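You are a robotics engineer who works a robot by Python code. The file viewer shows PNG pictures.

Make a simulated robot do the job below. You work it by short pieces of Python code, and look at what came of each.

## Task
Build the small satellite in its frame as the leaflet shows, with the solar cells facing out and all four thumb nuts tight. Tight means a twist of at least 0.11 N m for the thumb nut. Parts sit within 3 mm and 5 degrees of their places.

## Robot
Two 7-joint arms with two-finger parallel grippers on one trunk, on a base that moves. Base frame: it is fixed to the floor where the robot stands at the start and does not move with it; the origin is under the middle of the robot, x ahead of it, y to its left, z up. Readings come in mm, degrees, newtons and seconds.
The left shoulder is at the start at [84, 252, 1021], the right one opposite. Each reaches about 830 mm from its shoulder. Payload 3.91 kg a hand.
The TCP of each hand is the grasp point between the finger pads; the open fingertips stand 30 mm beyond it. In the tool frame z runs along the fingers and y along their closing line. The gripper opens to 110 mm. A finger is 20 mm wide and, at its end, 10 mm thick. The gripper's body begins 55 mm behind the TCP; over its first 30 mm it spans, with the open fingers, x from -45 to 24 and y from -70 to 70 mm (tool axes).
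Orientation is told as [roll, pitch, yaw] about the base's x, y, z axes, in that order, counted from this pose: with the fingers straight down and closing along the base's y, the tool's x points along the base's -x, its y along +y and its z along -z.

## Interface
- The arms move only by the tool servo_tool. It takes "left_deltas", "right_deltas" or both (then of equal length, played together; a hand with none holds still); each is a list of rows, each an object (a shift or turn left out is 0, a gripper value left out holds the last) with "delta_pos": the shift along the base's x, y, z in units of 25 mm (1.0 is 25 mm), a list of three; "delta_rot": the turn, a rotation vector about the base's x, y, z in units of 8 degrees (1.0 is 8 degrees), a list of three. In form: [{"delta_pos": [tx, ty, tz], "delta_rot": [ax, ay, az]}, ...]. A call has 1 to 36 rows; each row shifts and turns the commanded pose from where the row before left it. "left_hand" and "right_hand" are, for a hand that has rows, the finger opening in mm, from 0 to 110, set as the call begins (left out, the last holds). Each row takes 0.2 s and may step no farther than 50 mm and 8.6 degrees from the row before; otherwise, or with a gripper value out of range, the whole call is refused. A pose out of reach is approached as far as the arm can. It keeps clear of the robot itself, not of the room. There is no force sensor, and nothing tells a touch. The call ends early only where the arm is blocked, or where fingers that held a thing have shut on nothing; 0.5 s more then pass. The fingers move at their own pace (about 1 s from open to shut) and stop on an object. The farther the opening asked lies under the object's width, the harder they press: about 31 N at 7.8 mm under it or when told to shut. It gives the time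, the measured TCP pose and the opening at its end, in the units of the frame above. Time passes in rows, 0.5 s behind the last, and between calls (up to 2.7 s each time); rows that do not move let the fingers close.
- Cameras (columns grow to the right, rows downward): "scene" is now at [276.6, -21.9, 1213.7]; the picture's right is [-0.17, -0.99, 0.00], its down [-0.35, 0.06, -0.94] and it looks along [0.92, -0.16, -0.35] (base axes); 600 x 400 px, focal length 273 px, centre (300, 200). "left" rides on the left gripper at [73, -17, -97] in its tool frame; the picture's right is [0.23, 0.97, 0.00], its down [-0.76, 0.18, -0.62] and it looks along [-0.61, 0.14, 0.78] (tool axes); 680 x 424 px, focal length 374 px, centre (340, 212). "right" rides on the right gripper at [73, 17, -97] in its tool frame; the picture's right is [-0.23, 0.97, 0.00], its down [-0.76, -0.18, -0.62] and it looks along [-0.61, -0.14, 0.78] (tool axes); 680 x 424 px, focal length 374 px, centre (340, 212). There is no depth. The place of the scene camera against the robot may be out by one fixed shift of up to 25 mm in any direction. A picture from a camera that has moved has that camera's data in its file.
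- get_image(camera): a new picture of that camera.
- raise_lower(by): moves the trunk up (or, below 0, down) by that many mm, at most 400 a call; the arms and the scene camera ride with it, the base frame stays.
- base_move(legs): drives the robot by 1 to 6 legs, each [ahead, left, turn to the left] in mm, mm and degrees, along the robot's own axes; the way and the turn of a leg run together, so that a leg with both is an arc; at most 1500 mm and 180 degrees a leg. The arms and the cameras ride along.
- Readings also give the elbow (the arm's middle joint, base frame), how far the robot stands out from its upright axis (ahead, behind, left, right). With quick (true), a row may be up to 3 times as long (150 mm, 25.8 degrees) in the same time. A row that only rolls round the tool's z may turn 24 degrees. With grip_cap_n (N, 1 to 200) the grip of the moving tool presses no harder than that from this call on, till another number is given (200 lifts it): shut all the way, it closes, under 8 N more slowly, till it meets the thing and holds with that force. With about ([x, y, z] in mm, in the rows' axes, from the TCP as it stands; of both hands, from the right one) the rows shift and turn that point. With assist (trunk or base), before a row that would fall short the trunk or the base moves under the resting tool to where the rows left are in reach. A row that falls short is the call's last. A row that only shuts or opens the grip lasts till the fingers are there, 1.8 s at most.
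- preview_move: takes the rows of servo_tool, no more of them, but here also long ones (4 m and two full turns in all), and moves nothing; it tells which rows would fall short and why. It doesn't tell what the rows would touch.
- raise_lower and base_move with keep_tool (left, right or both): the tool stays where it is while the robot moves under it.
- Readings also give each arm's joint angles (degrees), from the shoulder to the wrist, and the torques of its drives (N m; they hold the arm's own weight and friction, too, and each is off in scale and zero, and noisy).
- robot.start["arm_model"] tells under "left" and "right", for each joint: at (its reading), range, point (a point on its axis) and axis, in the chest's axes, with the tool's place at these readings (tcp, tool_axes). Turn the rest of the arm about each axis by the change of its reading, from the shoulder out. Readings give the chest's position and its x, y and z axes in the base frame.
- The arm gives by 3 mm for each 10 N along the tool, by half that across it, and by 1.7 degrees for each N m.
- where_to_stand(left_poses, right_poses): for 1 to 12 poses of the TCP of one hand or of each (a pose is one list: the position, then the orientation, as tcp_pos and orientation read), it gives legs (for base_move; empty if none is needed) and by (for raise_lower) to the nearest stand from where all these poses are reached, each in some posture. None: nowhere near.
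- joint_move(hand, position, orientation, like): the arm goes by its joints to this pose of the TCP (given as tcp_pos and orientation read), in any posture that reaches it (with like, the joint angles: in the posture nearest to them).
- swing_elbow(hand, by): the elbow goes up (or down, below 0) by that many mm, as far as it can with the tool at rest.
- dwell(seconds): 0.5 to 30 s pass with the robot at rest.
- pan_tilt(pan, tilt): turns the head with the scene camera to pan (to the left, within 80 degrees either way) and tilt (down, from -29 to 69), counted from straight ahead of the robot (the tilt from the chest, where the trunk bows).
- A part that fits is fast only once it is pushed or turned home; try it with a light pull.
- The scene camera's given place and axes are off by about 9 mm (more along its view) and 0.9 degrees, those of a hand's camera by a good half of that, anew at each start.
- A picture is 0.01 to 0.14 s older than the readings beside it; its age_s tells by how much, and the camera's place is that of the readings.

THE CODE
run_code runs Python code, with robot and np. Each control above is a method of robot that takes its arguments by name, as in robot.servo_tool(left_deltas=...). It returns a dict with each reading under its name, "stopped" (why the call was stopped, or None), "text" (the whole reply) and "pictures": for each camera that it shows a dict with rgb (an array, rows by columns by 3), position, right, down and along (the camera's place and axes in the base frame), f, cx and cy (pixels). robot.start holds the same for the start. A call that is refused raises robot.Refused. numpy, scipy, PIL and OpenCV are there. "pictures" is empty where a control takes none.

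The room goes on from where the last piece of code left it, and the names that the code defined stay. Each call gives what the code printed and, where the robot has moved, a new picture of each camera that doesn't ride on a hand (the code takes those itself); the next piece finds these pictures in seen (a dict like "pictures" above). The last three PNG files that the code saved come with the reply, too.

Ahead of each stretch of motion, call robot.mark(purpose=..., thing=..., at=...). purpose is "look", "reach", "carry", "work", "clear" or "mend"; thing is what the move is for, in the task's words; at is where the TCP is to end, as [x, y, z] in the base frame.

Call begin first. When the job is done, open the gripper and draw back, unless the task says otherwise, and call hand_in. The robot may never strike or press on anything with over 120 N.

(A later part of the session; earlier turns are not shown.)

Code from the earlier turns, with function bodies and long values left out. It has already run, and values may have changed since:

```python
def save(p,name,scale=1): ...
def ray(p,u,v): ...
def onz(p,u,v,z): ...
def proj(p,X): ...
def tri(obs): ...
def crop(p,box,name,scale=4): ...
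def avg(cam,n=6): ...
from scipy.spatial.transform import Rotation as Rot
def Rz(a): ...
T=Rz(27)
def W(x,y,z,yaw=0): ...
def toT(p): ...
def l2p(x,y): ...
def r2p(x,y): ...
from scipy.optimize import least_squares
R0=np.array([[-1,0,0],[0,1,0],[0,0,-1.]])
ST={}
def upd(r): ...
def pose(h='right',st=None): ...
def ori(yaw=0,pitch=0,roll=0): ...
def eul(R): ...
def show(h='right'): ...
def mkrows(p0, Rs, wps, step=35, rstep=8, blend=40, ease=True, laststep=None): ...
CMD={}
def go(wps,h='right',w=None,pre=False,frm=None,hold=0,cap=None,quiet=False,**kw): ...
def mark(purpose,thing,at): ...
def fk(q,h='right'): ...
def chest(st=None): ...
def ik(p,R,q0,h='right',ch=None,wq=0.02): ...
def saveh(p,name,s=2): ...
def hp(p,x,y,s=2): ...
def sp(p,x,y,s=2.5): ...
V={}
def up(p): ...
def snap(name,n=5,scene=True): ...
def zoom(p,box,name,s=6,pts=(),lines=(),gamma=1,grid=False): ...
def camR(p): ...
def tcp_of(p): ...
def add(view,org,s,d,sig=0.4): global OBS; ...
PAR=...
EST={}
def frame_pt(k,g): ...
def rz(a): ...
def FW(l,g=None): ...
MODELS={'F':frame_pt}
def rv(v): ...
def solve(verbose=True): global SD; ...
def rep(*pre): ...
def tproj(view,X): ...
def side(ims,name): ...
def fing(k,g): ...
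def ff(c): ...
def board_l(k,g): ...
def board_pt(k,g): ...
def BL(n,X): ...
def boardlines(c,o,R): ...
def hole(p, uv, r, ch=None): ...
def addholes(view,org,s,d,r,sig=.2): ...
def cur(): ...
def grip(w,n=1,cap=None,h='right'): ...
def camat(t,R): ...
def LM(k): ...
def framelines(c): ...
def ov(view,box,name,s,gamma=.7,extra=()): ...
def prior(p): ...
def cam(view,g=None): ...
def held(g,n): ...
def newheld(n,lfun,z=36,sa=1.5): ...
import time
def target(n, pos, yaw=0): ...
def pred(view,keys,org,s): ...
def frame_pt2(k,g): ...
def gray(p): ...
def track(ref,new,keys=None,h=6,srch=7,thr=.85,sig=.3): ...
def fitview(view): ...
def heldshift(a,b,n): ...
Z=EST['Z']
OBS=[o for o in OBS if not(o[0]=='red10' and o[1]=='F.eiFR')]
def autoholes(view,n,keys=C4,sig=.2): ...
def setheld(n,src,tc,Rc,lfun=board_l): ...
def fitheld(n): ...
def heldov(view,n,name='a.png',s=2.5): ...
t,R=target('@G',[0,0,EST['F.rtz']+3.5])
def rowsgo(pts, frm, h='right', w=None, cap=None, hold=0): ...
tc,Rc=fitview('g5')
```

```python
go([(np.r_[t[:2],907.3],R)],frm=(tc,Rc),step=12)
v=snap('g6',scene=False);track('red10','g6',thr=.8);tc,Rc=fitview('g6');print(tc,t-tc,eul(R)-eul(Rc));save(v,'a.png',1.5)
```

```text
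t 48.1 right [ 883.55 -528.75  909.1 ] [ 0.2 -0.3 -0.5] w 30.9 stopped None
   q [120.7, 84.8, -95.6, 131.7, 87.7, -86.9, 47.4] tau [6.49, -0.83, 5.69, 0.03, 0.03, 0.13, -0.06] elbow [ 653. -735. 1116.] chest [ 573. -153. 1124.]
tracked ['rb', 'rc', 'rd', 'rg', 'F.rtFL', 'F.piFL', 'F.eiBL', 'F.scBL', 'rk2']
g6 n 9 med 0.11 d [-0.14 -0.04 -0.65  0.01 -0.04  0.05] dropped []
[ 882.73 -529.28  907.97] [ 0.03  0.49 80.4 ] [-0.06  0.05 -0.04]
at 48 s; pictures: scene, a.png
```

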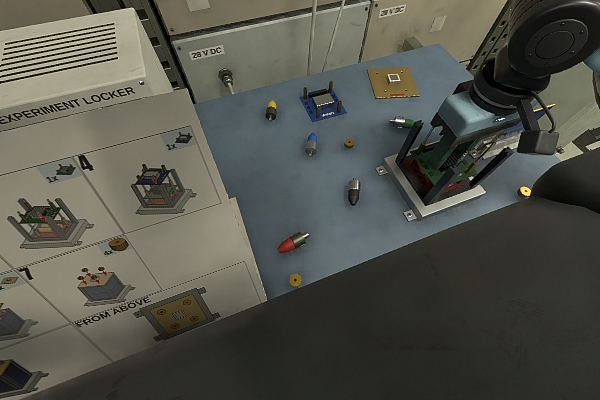

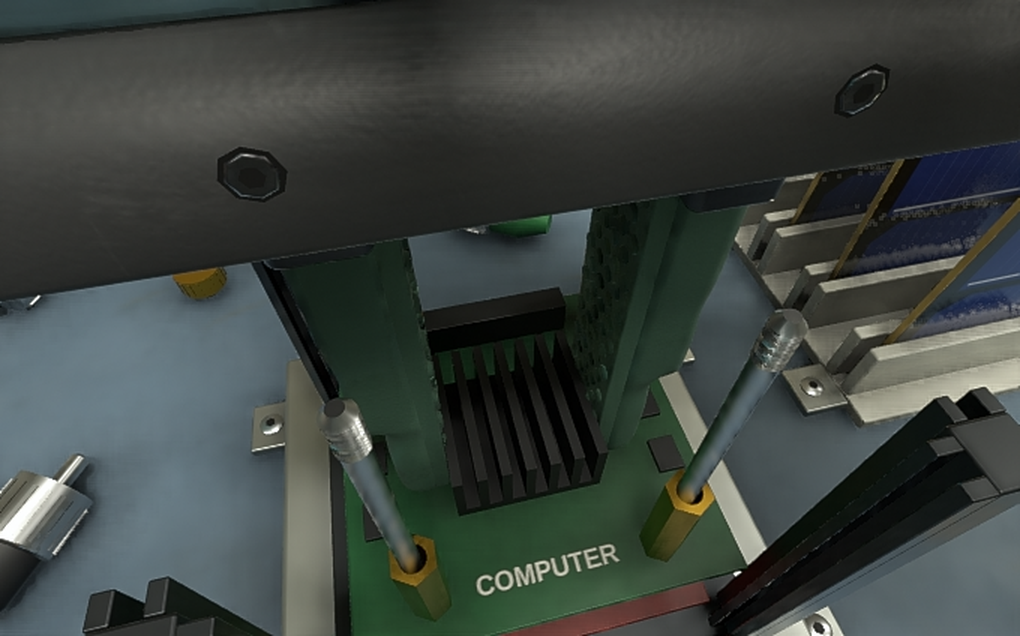

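```python
X=tri([(cam('red1'),425+802/6,190+217/6),(cam('r5'),235+394/8,210+326/8)]);print(BL('B',X[0]),X[1])
print([BL('B',onz(cam('r5'),235+x/8,210+y/8,X[0][2])) for x,y in [(181,243),(383,208),(190,361)]])
g_=np.array([EST['B.x'],EST['B.y'],Z+34.5])
mark('clear','green computer board',(883,-529,995))
grip(58)
mark('reach','blue radio board',g_)
go([(np.r_[t[:2],1003],None),((1030,-465,1003),None),(g_+[-10,0,72],ori(EST['B.yaw']))],frm=CMD['right'],step=40,blend=25)
v=snap('b1')
l,p=boardlines(cam('b1'),np.array([EST['B.x'],EST['B.y'],Z]),rz(EST['B.yaw']))
zoom(v,(0,80,680,424),'a.png',2.2,pts=p,lines=l,gamma=.8)
side([zoom(V['g6'],(45,364,135,424),'b.png',8,gamma=.7),zoom(V['g6'],(590,245,680,355),'b.png',8,gamma=.7)],'b.png')
```

```text
[-14.02 -19.5   15.52] [array([0.1, 0.5]), array([-0. , -0.2])]
[array([13.51, 19.64, 15.52]), array([ 13.8 , -20.38,  15.52]), array([-14.44,  19.76,  15.52])]
t 48.9 right [ 884.   -528.31  906.9 ] [ 0.2 -0.3 -0.5] w 57.9 stopped None
   q [120.5, 84.7, -95.7, 131.7, 87.5, -86.7, 47.5] tau [8.27, 0.29, 6.51, 0.29, -0.12, -0.09, 0.0] elbow [ 652. -734. 1114.] chest [ 573. -153. 1124.]
t 51.5 right [1124.28 -424.59  926.1 ] [-0.1  0.1 -0.9] w 58.2 stopped None
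   q [122.7, 39.3, -97.0, 78.3, 94.1, -86.4, 39.6] tau [20.13, -0.02, 7.63, -0.18, -0.08, 0.08, 0.05] elbow [ 867. -593. 1132.] chest [ 573. -153. 1127.]
at 52 s; pictures: scene, a.png, b.png
```

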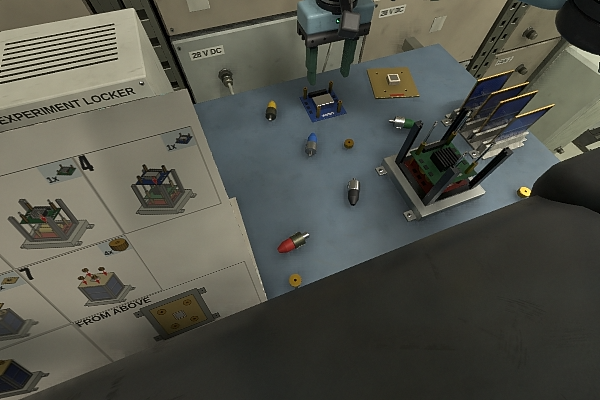

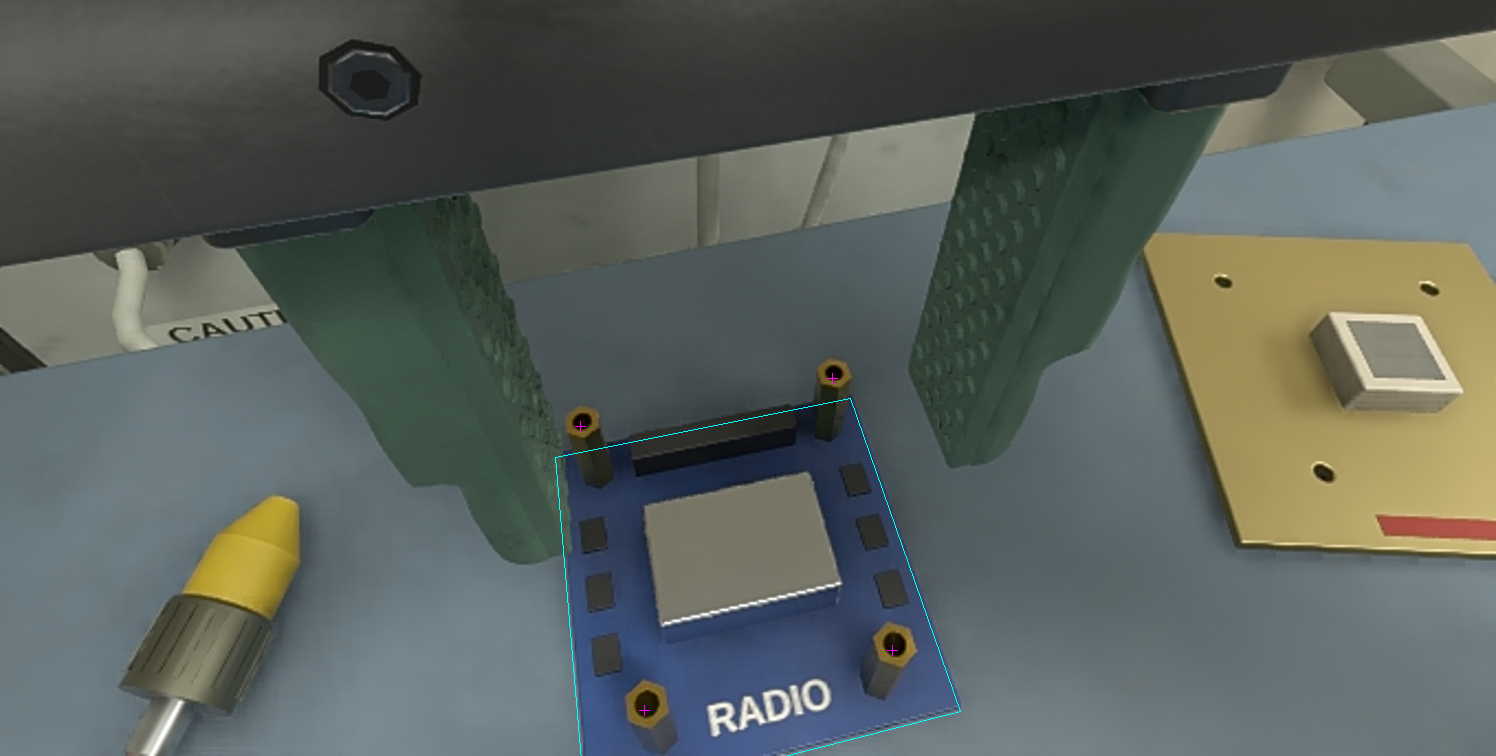

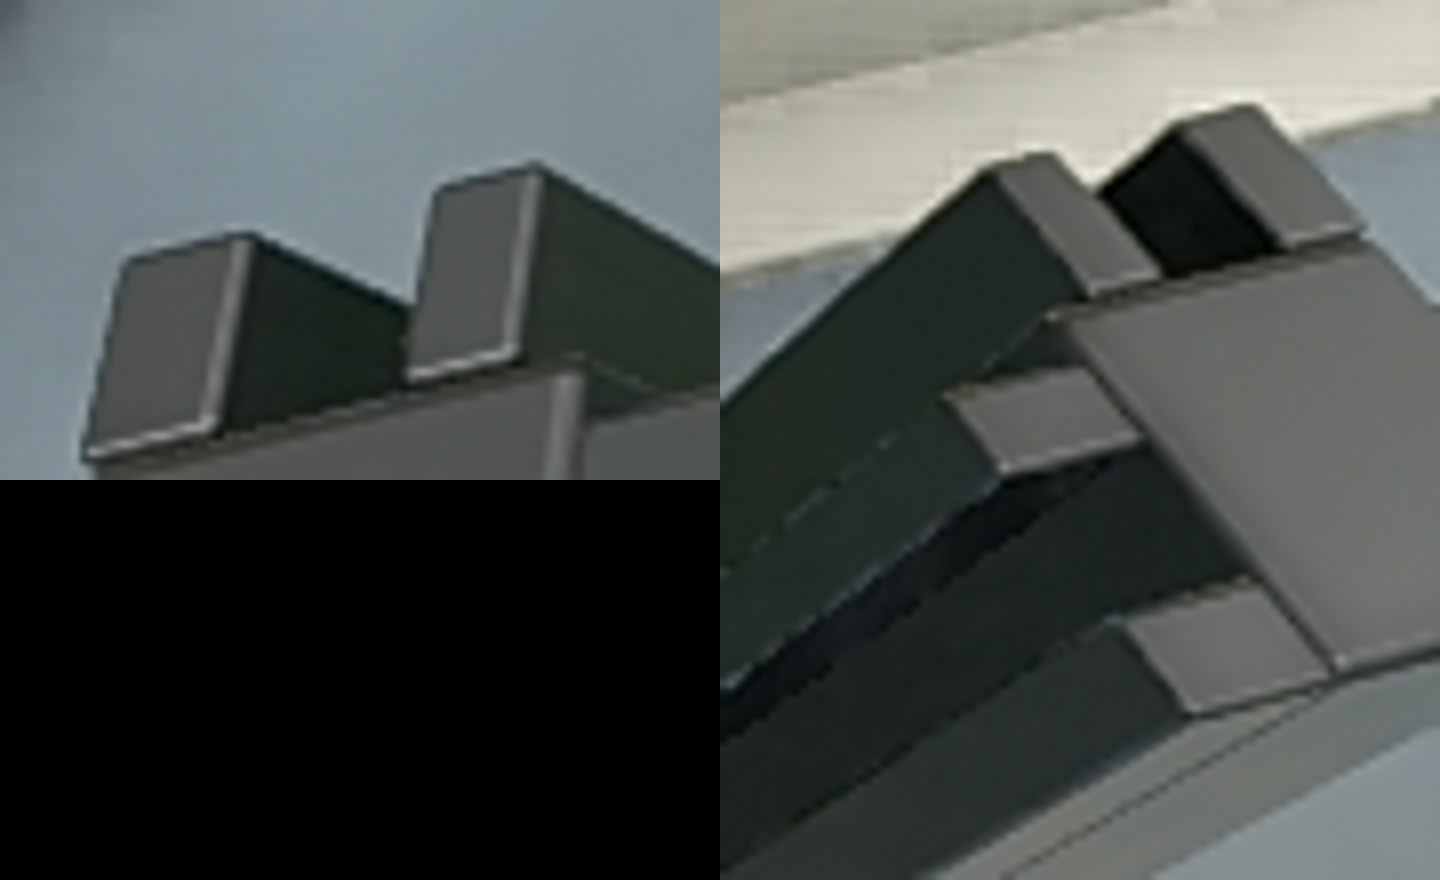

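```python
def FL_(X): return (np.asarray(X)-FW([0,0,0]))@rz(EST['F.yaw'])
c=cam('g6');zt=EST['Z']+EST['F.poz']
print([FL_(onz(c,45+x/8,364+y/8,zt))[:2] for x,y in [(122,258),(255,230),(432,187),(546,160),(588,360),(80,468)]])
print([FL_(onz(c,500+x/8,245+y/8,zt))[:2] for x,y in [(988,167),(1057,149),(1178,120),(1255,100),(1050,315),(945,393),(1000,478),(1120,622),(1190,716),(1337,675)]])
addholes('b1',(0,80),2.2,{'B.hFL':(646,704),'B.hFR':(894,644),'B.hBR':(834,373),'B.hBL':(582,421)},4.5);tc,Rc=fitview('b1')
go([(g_+[0,0,30],ori(EST['B.yaw'])),(g_,None)],frm=(tc,Rc),step=25,blend=15)
v=snap('b2',scene=False)
l,p=boardlines(cam('b2'),np.array([EST['B.x'],EST['B.y'],Z]),rz(EST['B.yaw']))
zoom(v,(160,120,520,424),'a.png',2.5,pts=p,lines=l,gamma=.8)
```

```text
[array([-38.47,  50.62]), array([-38.52,  48.35]), array([-38.49,  45.31]), array([-38.48,  43.32]), array([-42.2 ,  42.11]), array([-41.95,  50.55])]
[array([-38.57, -43.47]), array([-38.53, -45.3 ]), array([-38.51, -48.49]), array([-38.46, -50.57]), array([-42.08, -42.23]), array([-43.15, -38.77]), array([-45.1 , -38.56]), array([-48.36, -38.75]), array([-50.34, -38.7 ]), array([-50.3 , -42.15])]
B.hFL [0.4  0.41] [11.07 12.46] | B.hFR [0.41 0.51] [10.14 11.59] | B.hBR [0.05 0.17] [7.01 8.18] | B.hBL [0.06 0.5 ] [7.57 9.06] | 
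b1 n 4 med 0.03 d [-0.65  0.54 -0.75  0.01  0.03  0.01] dropped []
t 52.8 right [1133.78 -422.69  852.5 ] [ 0.   0.  -1.4] w 58.2 stopped None
   q [115.2, 36.9, -97.5, 73.7, 90.1, -80.1, 38.4] tau [21.17, 0.79, 7.4, 0.42, -0.06, 0.06, 0.02] elbow [ 875. -581. 1094.] chest [ 573. -153. 1127.]
at 53 s; pictures: scene, a.png
```

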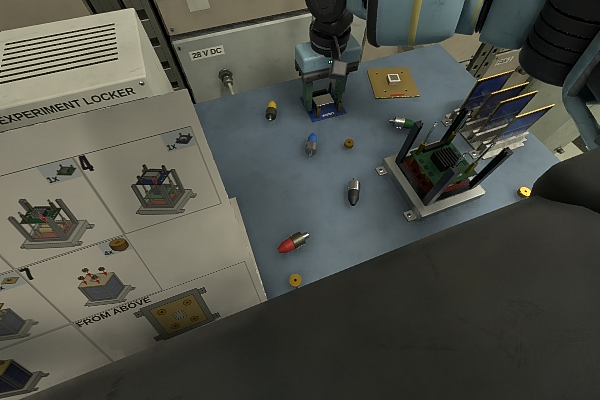

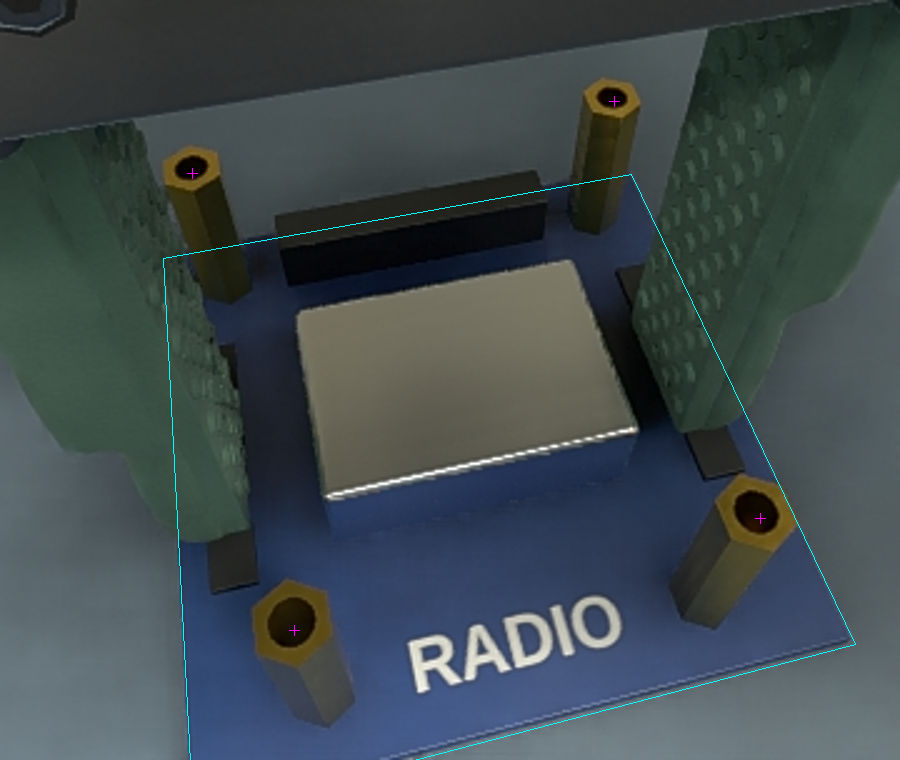

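```python
addholes('b2',(160,120),2.5,{'B.hFL':(291,622),'B.hFR':(756,512)},9);addholes('b2',(160,120),2.5,{'B.hBR':(612,97),'B.hBL':(191,167)},5.4)
tc,Rc=fitview('b2')
grip(0)
setheld('@B','B',tc,Rc)
v=snap('b3',scene=False);autoholes('b3','@B',['FL','FR'],.15);fitheld('@B')
if 37<ST['right_width']<42:
    t,R=target('@B',[0,0,EST['F.rtz']+3.5]);print(t,eul(R))
    mark('carry','blue radio board',np.r_[t[:2],936])
    go([(tc+[0,0,70],None),((1030,-466,1006),R),(t+[0,0,15],R),(t,R)],frm=(tc,Rc),step=35,blend=30)
    v=snap('b4',scene=False);track('red7','b4');tc,Rc=fitview('b4');print(t-tc,eul(R)-eul(Rc),heldshift('b3','b4','@B'))
    heldov('b4','@B')
```

```text
B.hFL [0.3  0.24] [18.45 20.8 ] | B.hFR [0.16 0.16] [15.69 19.37] | 
B.hBR [0.06 0.35] [ 8.37 12.43] | B.hBL [0.18 0.42] [ 9.55 13.46] | 
b2 n 4 med 0.04 d [-0.75 -0.14 -0.12 -0.02  0.03  0.04] dropped []
t 53.6 right [1133.77 -422.92  852.7 ] [ 0.   0.  -1.4] w 38.8 stopped None
   q [115.2, 37.0, -97.5, 73.8, 90.1, -80.1, 38.4] tau [20.67, 0.4, 7.46, -0.02, 0.02, 0.02, -0.02] elbow [ 875. -581. 1094.] chest [ 573. -153. 1127.]
[-0.8  -0.67 34.  ] [ 0.   -0.05  0.04]
FL [0.47 0.27] [1.1  1.24] | FR [-0.06  0.19] [1.   1.25] | 
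@B [-0.82 -0.03 34.24  0.02 -0.06  0.06] res [-0.1  0.   0.1 -0. ]
[ 882.43 -528.74  987.28] [-0.02  0.06 -0.32]
t 56.6 right [ 882.65 -529.42  987.3 ] [-0.3  0.1 -0.4] w 38.8 stopped None
   q [131.3, 83.5, -91.0, 130.6, 98.6, -98.2, 48.0] tau [8.67, -2.48, 6.92, -0.96, 0.06, 0.01, -0.04] elbow [ 659. -734. 1131.] chest [ 574. -153. 1127.]
tracked ['ra', 'rb', 'rc', 'rd', 're', 'rf', 'rg', 'rk2', 'F.piFR', 'F.pxFR', 'F.eoBL', 'F.eiBL', 'F.scBL']
b4 n 13 med 0.09 d [-0.09  0.61 -0.63  0.03  0.05 -0.02] dropped []
[-0.26  0.11  0.49] [ 0.32 -0.04  0.13] [ 0.01  0.04  0.05 -0.04]
at 57 s; pictures: scene, a.png
```

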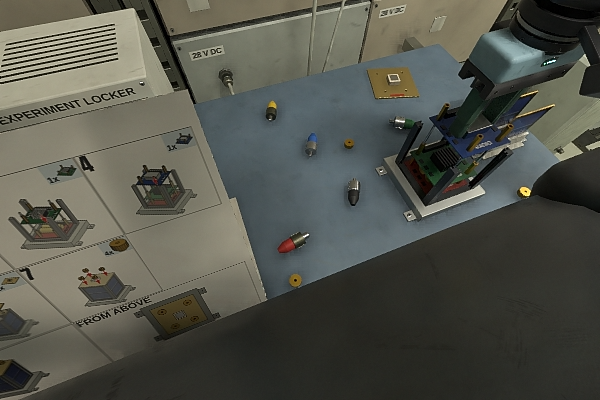

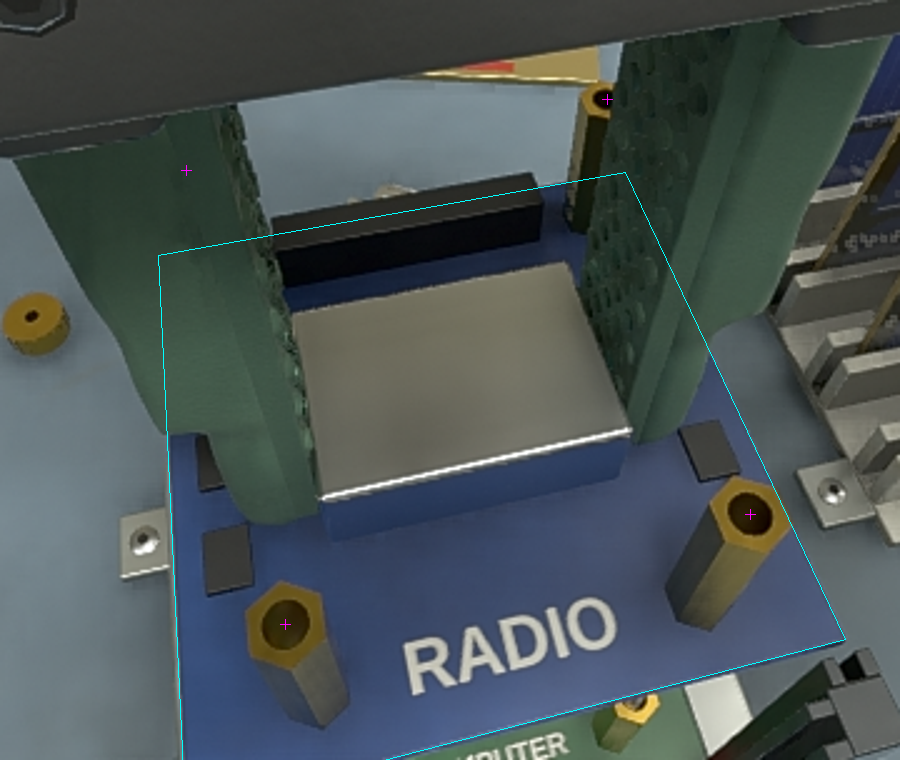

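```python
rowsgo([(t+[0,0,-1.5],R),(t+[0,0,-3],R),(t+[0,0,-6],R),(t+[0,0,-9.5],R)],(tc,Rc))
v=snap('b5',scene=False);track('red7','b5');tc,Rc=fitview('b5');hs=heldshift('b3','b5','@B');print(t-tc,eul(R)-eul(Rc),hs)
if (t-tc)[2]>8.2 and np.abs(hs).max()<1.5:
    go([(np.r_[t[:2],935.2],R)],frm=(tc,Rc),step=12)
    v=snap('b6',scene=False);track('g6','b6',thr=.8);tc,Rc=fitview('b6');print(tc,t-tc,eul(R)-eul(Rc))
save(v,'a.png',2)
```

```text
t 57.8 right [ 883.69 -528.26  978.3 ] [ 0.2  0.  -0.4] w 38.8 stopped None
   q [130.1, 84.1, -91.5, 130.9, 97.5, -96.6, 47.7] tau [8.24, -1.8, 6.79, -0.36, -0.04, 0.08, -0.05] elbow [ 655. -732. 1129.] chest [ 573. -153. 1127.]
tracked ['ra', 'rb', 'rc', 'rd', 're', 'rf', 'rg', 'rk2', 'F.piFR', 'F.pxFR', 'F.eoBL', 'F.eiBL', 'F.scBL']
b5 n 13 med 0.07 d [-1.24  0.3   0.13 -0.01 -0.03 -0.05] dropped []
[-0.06  0.3   9.01] [-0.17  0.14  0.14] [ 0.03 -0.    0.07 -0.1 ]
t 59.1 right [ 883.51 -528.4   936.2 ] [-0.1  0.1 -0.3] w 38.8 stopped None
   q [124.6, 84.7, -94.3, 131.7, 91.6, -90.9, 47.5] tau [7.27, -1.46, 6.12, -0.31, -0.01, 0.0, 0.02] elbow [ 651. -736. 1122.] chest [ 573. -153. 1127.]
tracked ['rb', 'rc', 'rd', 'rg', 'F.eiBL', 'F.scBL', 'rk2']
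b6 n 7 med 0.05 d [-0.47  0.37 -0.58  0.03  0.01 -0.05] dropped []
[ 882.53 -529.03  935.83] [-0.1   0.3  51.45] [-0.02  0.05  0.07]
at 59 s; pictures: scene, a.png
```

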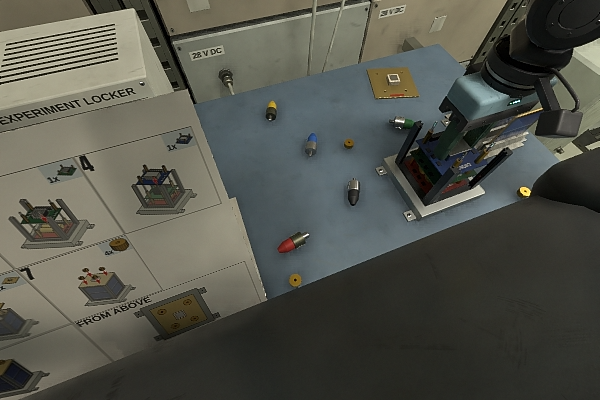

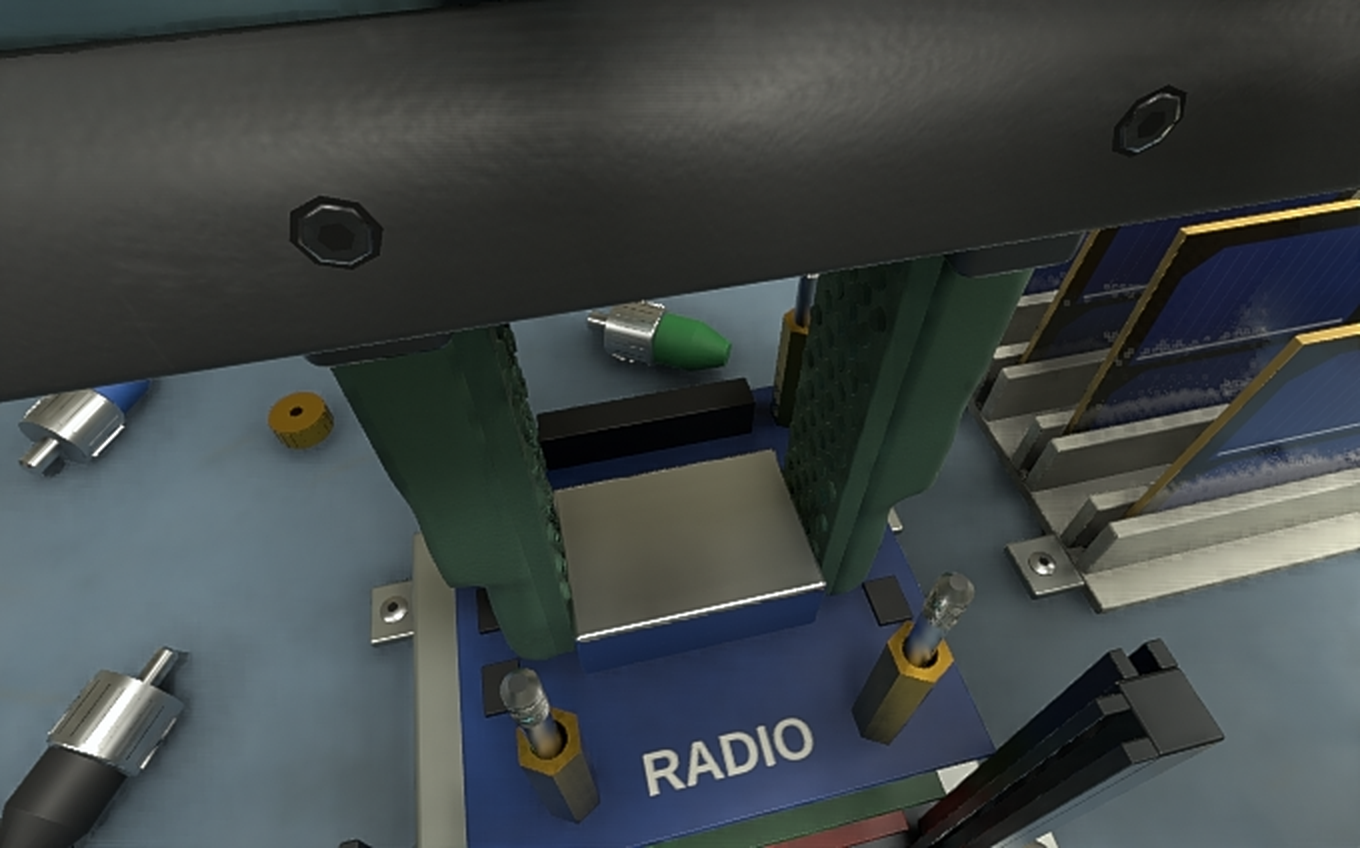

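```python
def px(view,org,s,x,y): return (cam(view),org[0]+x/s,org[1]+y/s)
A7=lambda x,y:px('red7',(450,170),5,x,y);A6=lambda x,y:px('red6',(430,130),4.5,x,y);B6=lambda x,y:px('b6',(0,0),2,x,y);A5=lambda x,y:px('r5',(0,0),2,x,y);A3=lambda x,y:px('r3',(0,0),2,x,y);A5z=lambda x,y:px('r5',(335,265),8,x,y);F1=lambda x,y:px('f1',(330,110),6,x,y)
print('P1TLb',tri([A7(674,384),B6(1293,336),A5z(1316,562)]));print('P1TLf',tri([A7(688,402),B6(1300,345),A5z(1328,578)]))
print('P1TR',tri([A5(1135,641),px('f1',(0,0),2,1199,432)]))
print('P1 left edge low',tri([A7(402,672),A6(909,667),B6(1140,515)]))
print('P2TLb',tri([A7(473,121),B6(1179,229),A6(1027,203),A5z(1195,315)]));print('P2TLf',tri([A7(486,140),B6(1185,236),A6(1037,221)]))
print('P2TR',tri([A7(1095,10),A5(1099,583)]))
print('P2 low',tri([A7(286,476),A6(776,518),B6(1076,431)]))
print('P3TL',tri([A6(915,105),A5z(1130,185),F1(895,433)]));print('P3TR',onz(*A5(1077,550),914))
print('P4TL',tri([px('red6',(0,100),2.3,1377,47),A5(925,524),F1(798,277),A3(902,292)]));print('P4TR',onz(*A3(996,280),914))
print([LM(k) for k in ['rc','rd','rf','re','rg']])
```

```text
P1TLb (array([ 900.26, -661.52,  915.54]), [array([-0.4, -0. ]), array([0.8, 0.2]), array([-0.1, -0.1])])
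P1TLf (array([ 898.34, -662.47,  914.52]), [array([-0.3,  0.1]), array([1.2, 0.4]), array([-0.2, -0.3])])
P1TR (array([ 897.52, -743.09,  917.79]), [array([0.3, 0.1]), array([-0.4, -0.1])])
P1 left edge low (array([ 900.46, -661.88,  846.19]), [array([ 0.8, -0.2]), array([0.9, 0.1]), array([-2.1,  0.2])])
P2TLb (array([ 937.61, -662.25,  915.17]), [array([-0. ,  0.2]), array([ 0.6, -0.6]), array([-0.4,  0.3]), array([ 0., -0.])])
P2TLf (array([ 935.04, -662.33,  914.64]), [array([-0.4,  0.2]), array([0.6, 0.1]), array([-0.1, -0.3])])
P2TR (array([ 934.55, -743.59,  917.36]), [array([0.3, 0.1]), array([-0.1, -0.1])])
P2 low (array([ 933.26, -664.8 ,  841.48]), [array([ 0.5, -0. ]), array([ 0.8, -0.7]), array([-1.5,  1.1])])
P3TL (array([ 959.4 , -662.23,  915.05]), [array([ 0.4, -0.3]), array([-0.3, -0.3]), array([0.1, 0.5])])
P3TR [ 958.62 -745.43  914.  ]
P4TL (array([ 996.18, -662.16,  915.41]), [array([-0. , -0.9]), array([ 0.5, -0. ]), array([-0.4, -0.1]), array([-0.1,  0.5])])
P4TR [ 994.63 -744.85  914.  ]
[array([ 885.27, -653.81,  821.47]), array([ 900.45, -654.18,  845.  ]), array([ 908.67, -652.85,  846.85]), array([ 930.77, -654.51,  844.26]), array([ 939.64, -654.19,  844.91])]
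at 59 s; pictures: none, as the robot has not moved
```

```python
def go(wps,h='right',w=None,pre=False,frm=None,hold=0,lead=0,cap=None,quiet=False,**kw):
    p0,Rs=frm if frm is not None else pose(h)
    rows=[{'delta_pos':[0,0,0]}]*lead+mkrows(p0,Rs,wps,**kw)+[{'delta_pos':[0,0,0]}]*hold
    if pre:
        r=robot.preview_move(**{h+'_deltas':rows}); print(len(rows),r['text']); return 'every row is in reach' in r['text']
    a={h+'_deltas':rows}
    if w is not None: a[h+'_hand']=w
    if cap is not None: a['grip_cap_n']=cap
    r=upd(robot.servo_tool(**a))
    Rl=Rs
    for p,R in wps: Rl=Rl if R is None else R
    CMD[h]=(np.array(wps[-1][0],float),Rl)
    if not quiet: show(h)
    if r['stopped']: print('STOPPED',r['text'])
    return r
def gop(wps,**kw):
    if not go(wps,pre=True,**kw): raise RuntimeError('not in reach')
    return go(wps,**kw)
mark('reach','first solar panel',(899,-703,928))
gop([(np.r_[t[:2],1003],None),((897,-640,1003),ori(-65)),((899,-700,982),ori(-90.5))],frm=CMD['right'],step=35,blend=22,lead=1,w=50)
v=snap('p1a');save(v,'a.png',2.2);save(V['s_p1a'],'b.png',2)
```

```text
16 every row is in reach
t 62.9 right [ 900.76 -701.38  982.  ] [ -0.1   0.4 -90.3] w 49.8 stopped None
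   q [126.8, 93.9, -87.3, 106.4, 92.8, -100.4, 103.2] tau [6.77, -2.47, 7.94, 0.34, 0.01, -0.06, -0.03] elbow [ 596. -740. 1113.] chest [ 574. -153. 1123.]
at 63 s; pictures: scene, a.png, b.png
```

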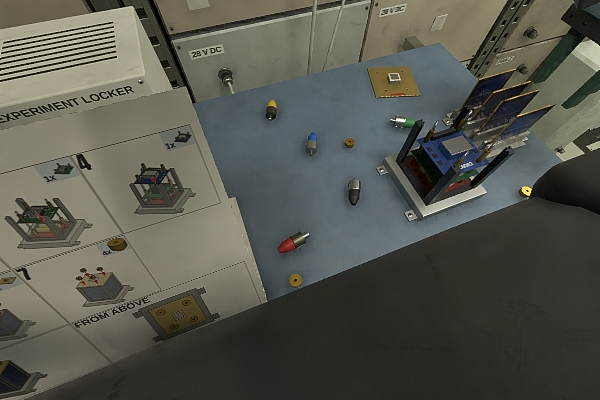

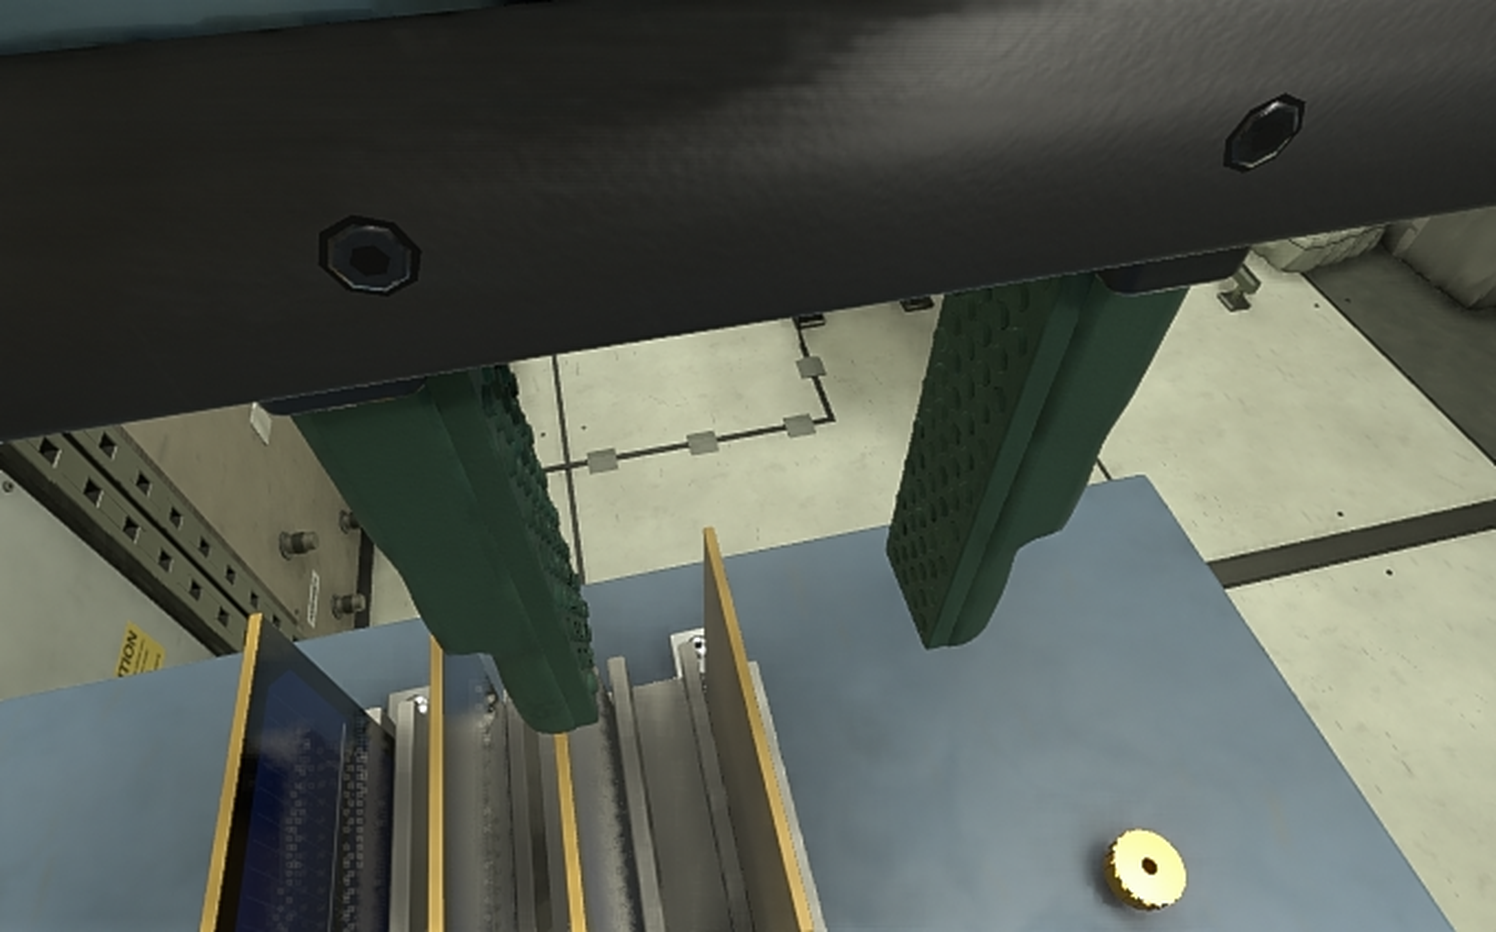

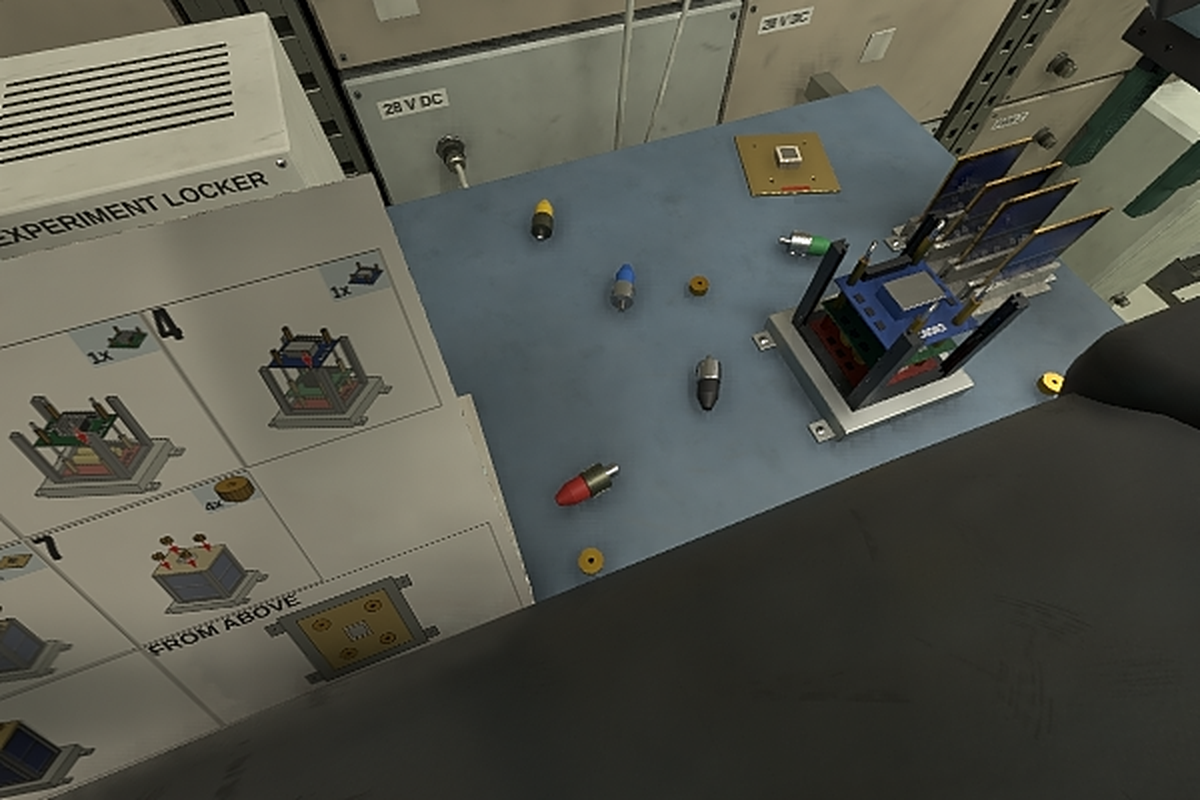

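```python
addholes('p1a',(0,0),2.2,{'nutC':(1149,867)},3.3);addholes('f1',(0,0),2,{'nutC':(1085.5,768)},2.5);add('r3',(0,0),2,{'nutC':(991.5,557)})
add('p1a',(0,0),2.2,{'tabc':(1144.5,475.5),'p1tr':(709,528.5),'p4tr':(255,615)},.5)
add('r3',(0,0),2,{'tabc':(1206,628),'p4tr':(996,280)},.7);add('r2',(0,0),2,{'tabc':(1296,561)},.7)
add('r5',(0,0),2,{'p1tr':(1135,641)},.5);add('f1',(0,0),2,{'p1tr':(1199,432)},.5)
for k in ('c0','c1','c2'): PAR[k]=({'c0':-9,'c1':-2,'c2':11}[k],4)
PAR['@.x']=(0,1)
DROP={'red8','red9','g5','b5','b4','g4'}
OBS=[o for o in OBS if o[0] not in DROP]
t0=time.time();solve();rep('F','Z','c','@.','nutC','p1','p4','tab');print(time.time()-t0)
c=cam('p1a');print([onz(c,x/2.2,y/2.2,915.3) for x,y in [(709,528.5),(806,930),(255,615),(209,930),(435,640),(437,930),(561,735),(578,930)]])
```

```text
nutC [0.25 0.04] [5.81 8.56] | 
nutC [-0.01  0.42] [4.05 5.77] | 
rms 0.2517068121623837 outl [('f1', 'F.pbFL', [-0.5, 1.1]), ('red1', '@.Lf.76', [0.0, 1.7])]
F.x 883.44±0.36; F.y -528.73±0.26; F.yaw -0.23±0.07; Z 818.50±0.40; F.scx 50.20±0.12; F.scy 74.20±0.16; F.scz 4.17±0.43; F.ba 64.24±0.15; F.baz 18.38±0.58; F.eo 58.78±0.15; F.ei 41.19±0.13; F.ey 80.88±0.16; F.ez 2.33±0.38; F.po 50.42±0.09; F.poz 118.56±0.39; F.rxB 30.82±0.10; F.rxF 31.15±0.08; F.ryB 29.99±0.05; F.ryF 24.00±0.04; F.rtz 130.98±0.38; F.rbz 25.12±0.45; c0 -13.02±0.33; c3 -0.15±0.03; c1 -2.79±0.14; c4 -0.23±0.05; c2 9.02±0.41; c5 -0.07±0.06; @.z 29.98±0.28; @.hw 9.71±0.09; @.x 0.21±0.35; @.dy 0.15±0.15; F.pw 8.15±0.07; F.ll 3.66±0.09; p1a:0 -0.22±0.58; p1a:1 0.12±0.54; p1a:2 -0.01±0.61; p1a:3 0.00±0.08; p1a:4 -0.00±0.08; p1a:5 -0.01±0.07; nutC:0 797.52±0.45; nutC:1 -668.03±0.56; nutC:2 830.28±1.08; p1tr:0 898.90±0.56; p1tr:1 -745.67±1.12; p1tr:2 915.12±1.33; tabc:0 717.12±0.80; tabc:1 -798.44±1.02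; tabc:2 814.27±1.27; p4tr:0 999.00±2.58; p4tr:1 -749.48±3.08; p4tr:2 910.35±4.30
9.431577444076538
[array([ 898.99, -745.53,  915.3 ]), array([ 899.53, -663.07,  915.3 ]), array([ 996.35, -746.14,  915.3 ]), array([ 996.12, -685.98,  915.3 ]), array([ 959.5 , -731.48,  915.3 ]), array([ 959.22, -677.23,  915.3 ]), array([ 936.09, -705.52,  915.3 ]), array([ 936.41, -671.82,  915.3 ])]
at 63 s; pictures: none, as the robot has not moved
```

```python
g_=np.array([902.3,-691,928.5])
mark('reach','first solar panel',g_)
go([(g_+[0,0,28],ori(-90.35)),(g_,None)],frm=cam('p1a')['tcp'],step=14,blend=10,w=18)
v=snap('p1b',scene=False);track('p1a','p1b',keys=['nutC','tabc'],thr=.7);tc,Rc=fitview('p1b');print(tc,eul(Rc));save(v,'a.png',2.2)
```

```text
t 64.4 right [ 901.02 -689.62  927.8 ] [  0.1  -0.4 -90.3] w 17.9 stopped None
   q [121.0, 94.2, -91.1, 109.1, 89.8, -91.1, 105.2] tau [7.21, -0.02, 7.85, 0.42, 0.01, 0.06, 0.0] elbow [ 598. -742. 1114.] chest [ 574. -153. 1123.]
tracked ['nutC', 'tabc']
p1b n 2 med 0.03 d [ 0.5  -0.64 -0.15 -0.   -0.03  0.05] dropped []
[ 901.89 -690.24  927.94] [  0.19  -0.42 -90.27]
at 64 s; pictures: scene, a.png
```

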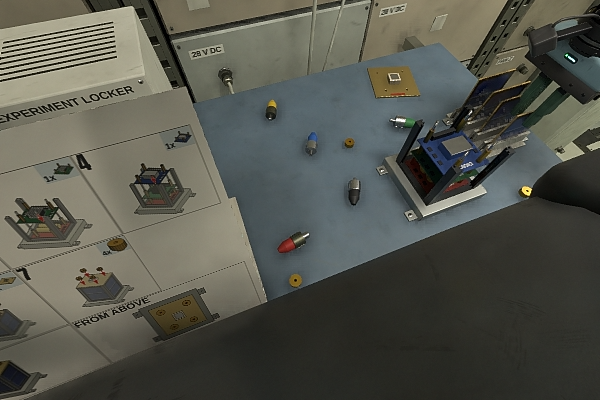

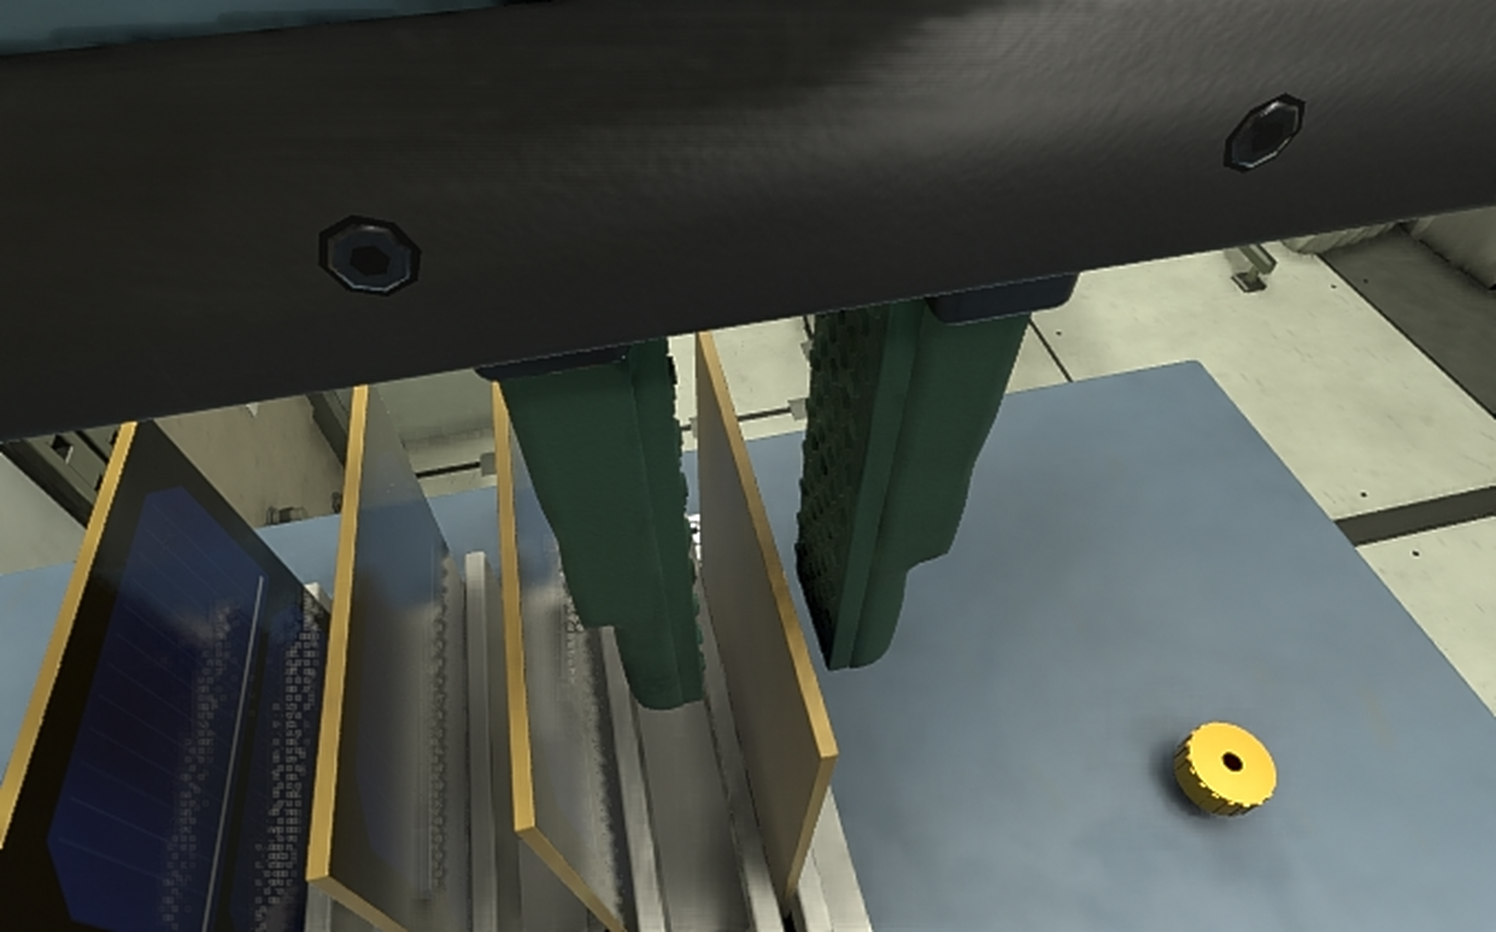

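```python
c=cam('p1b');print([onz(c,x/2.2,y/2.2,915.3) for x,y in [(820,759),(837,756),(515,831),(534,827),(307,881),(329,877)]])
grip(0)
v=snap('p1c',scene=False)
SL=46.83
tg=FW([-13.5,-SL,EST['F.poz']+106.5+10])
mark('carry','first solar panel',tg-[0,0,103])
if ST['right_width']>0.5:
    gop([(np.r_[tc[:2],1064],None),(np.r_[tg[:2],1064],ori(EST['F.yaw'])),(tg,None)],frm=(tc,Rc),step=28,blend=18)
v=snap('p1d');print(prior(v)[0]);save(v,'a.png',2.2);zoom(V['p1c'],(280,280,440,424),'b.png',6)
```

```text
[array([ 900.21, -662.45,  915.3 ]), array([ 898.09, -662.32,  915.3 ]), array([ 936.84, -662.66,  915.3 ]), array([ 934.66, -662.6 ,  915.3 ]), array([ 959.79, -662.7 ,  915.3 ]), array([ 957.43, -662.56,  915.3 ])]
t 65.0 right [ 900.94 -689.58  927.9 ] [  0.2  -0.4 -90.3] w 1.2 stopped None
   q [121.0, 94.3, -91.1, 109.1, 89.8, -91.0, 105.2] tau [7.05, -0.38, 7.87, 0.25, 0.04, 0.02, -0.02] elbow [ 596. -742. 1114.] chest [ 574. -153. 1123.]
18 every row is in reach
t 69.0 right [ 870.23 -574.49 1053.5 ] [-0.1  0.1 -0.5] w 1.2 stopped None
   q [123.5, 87.3, -69.0, 124.5, 105.4, -110.9, 40.5] tau [7.8, -0.58, 6.62, -1.41, 0.02, 0.01, 0.01] elbow [ 634. -739. 1129.] chest [ 574. -153. 1123.]
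[ 869.51 -575.03 1053.5 ]
at 69 s; pictures: scene, a.png, b.png
```

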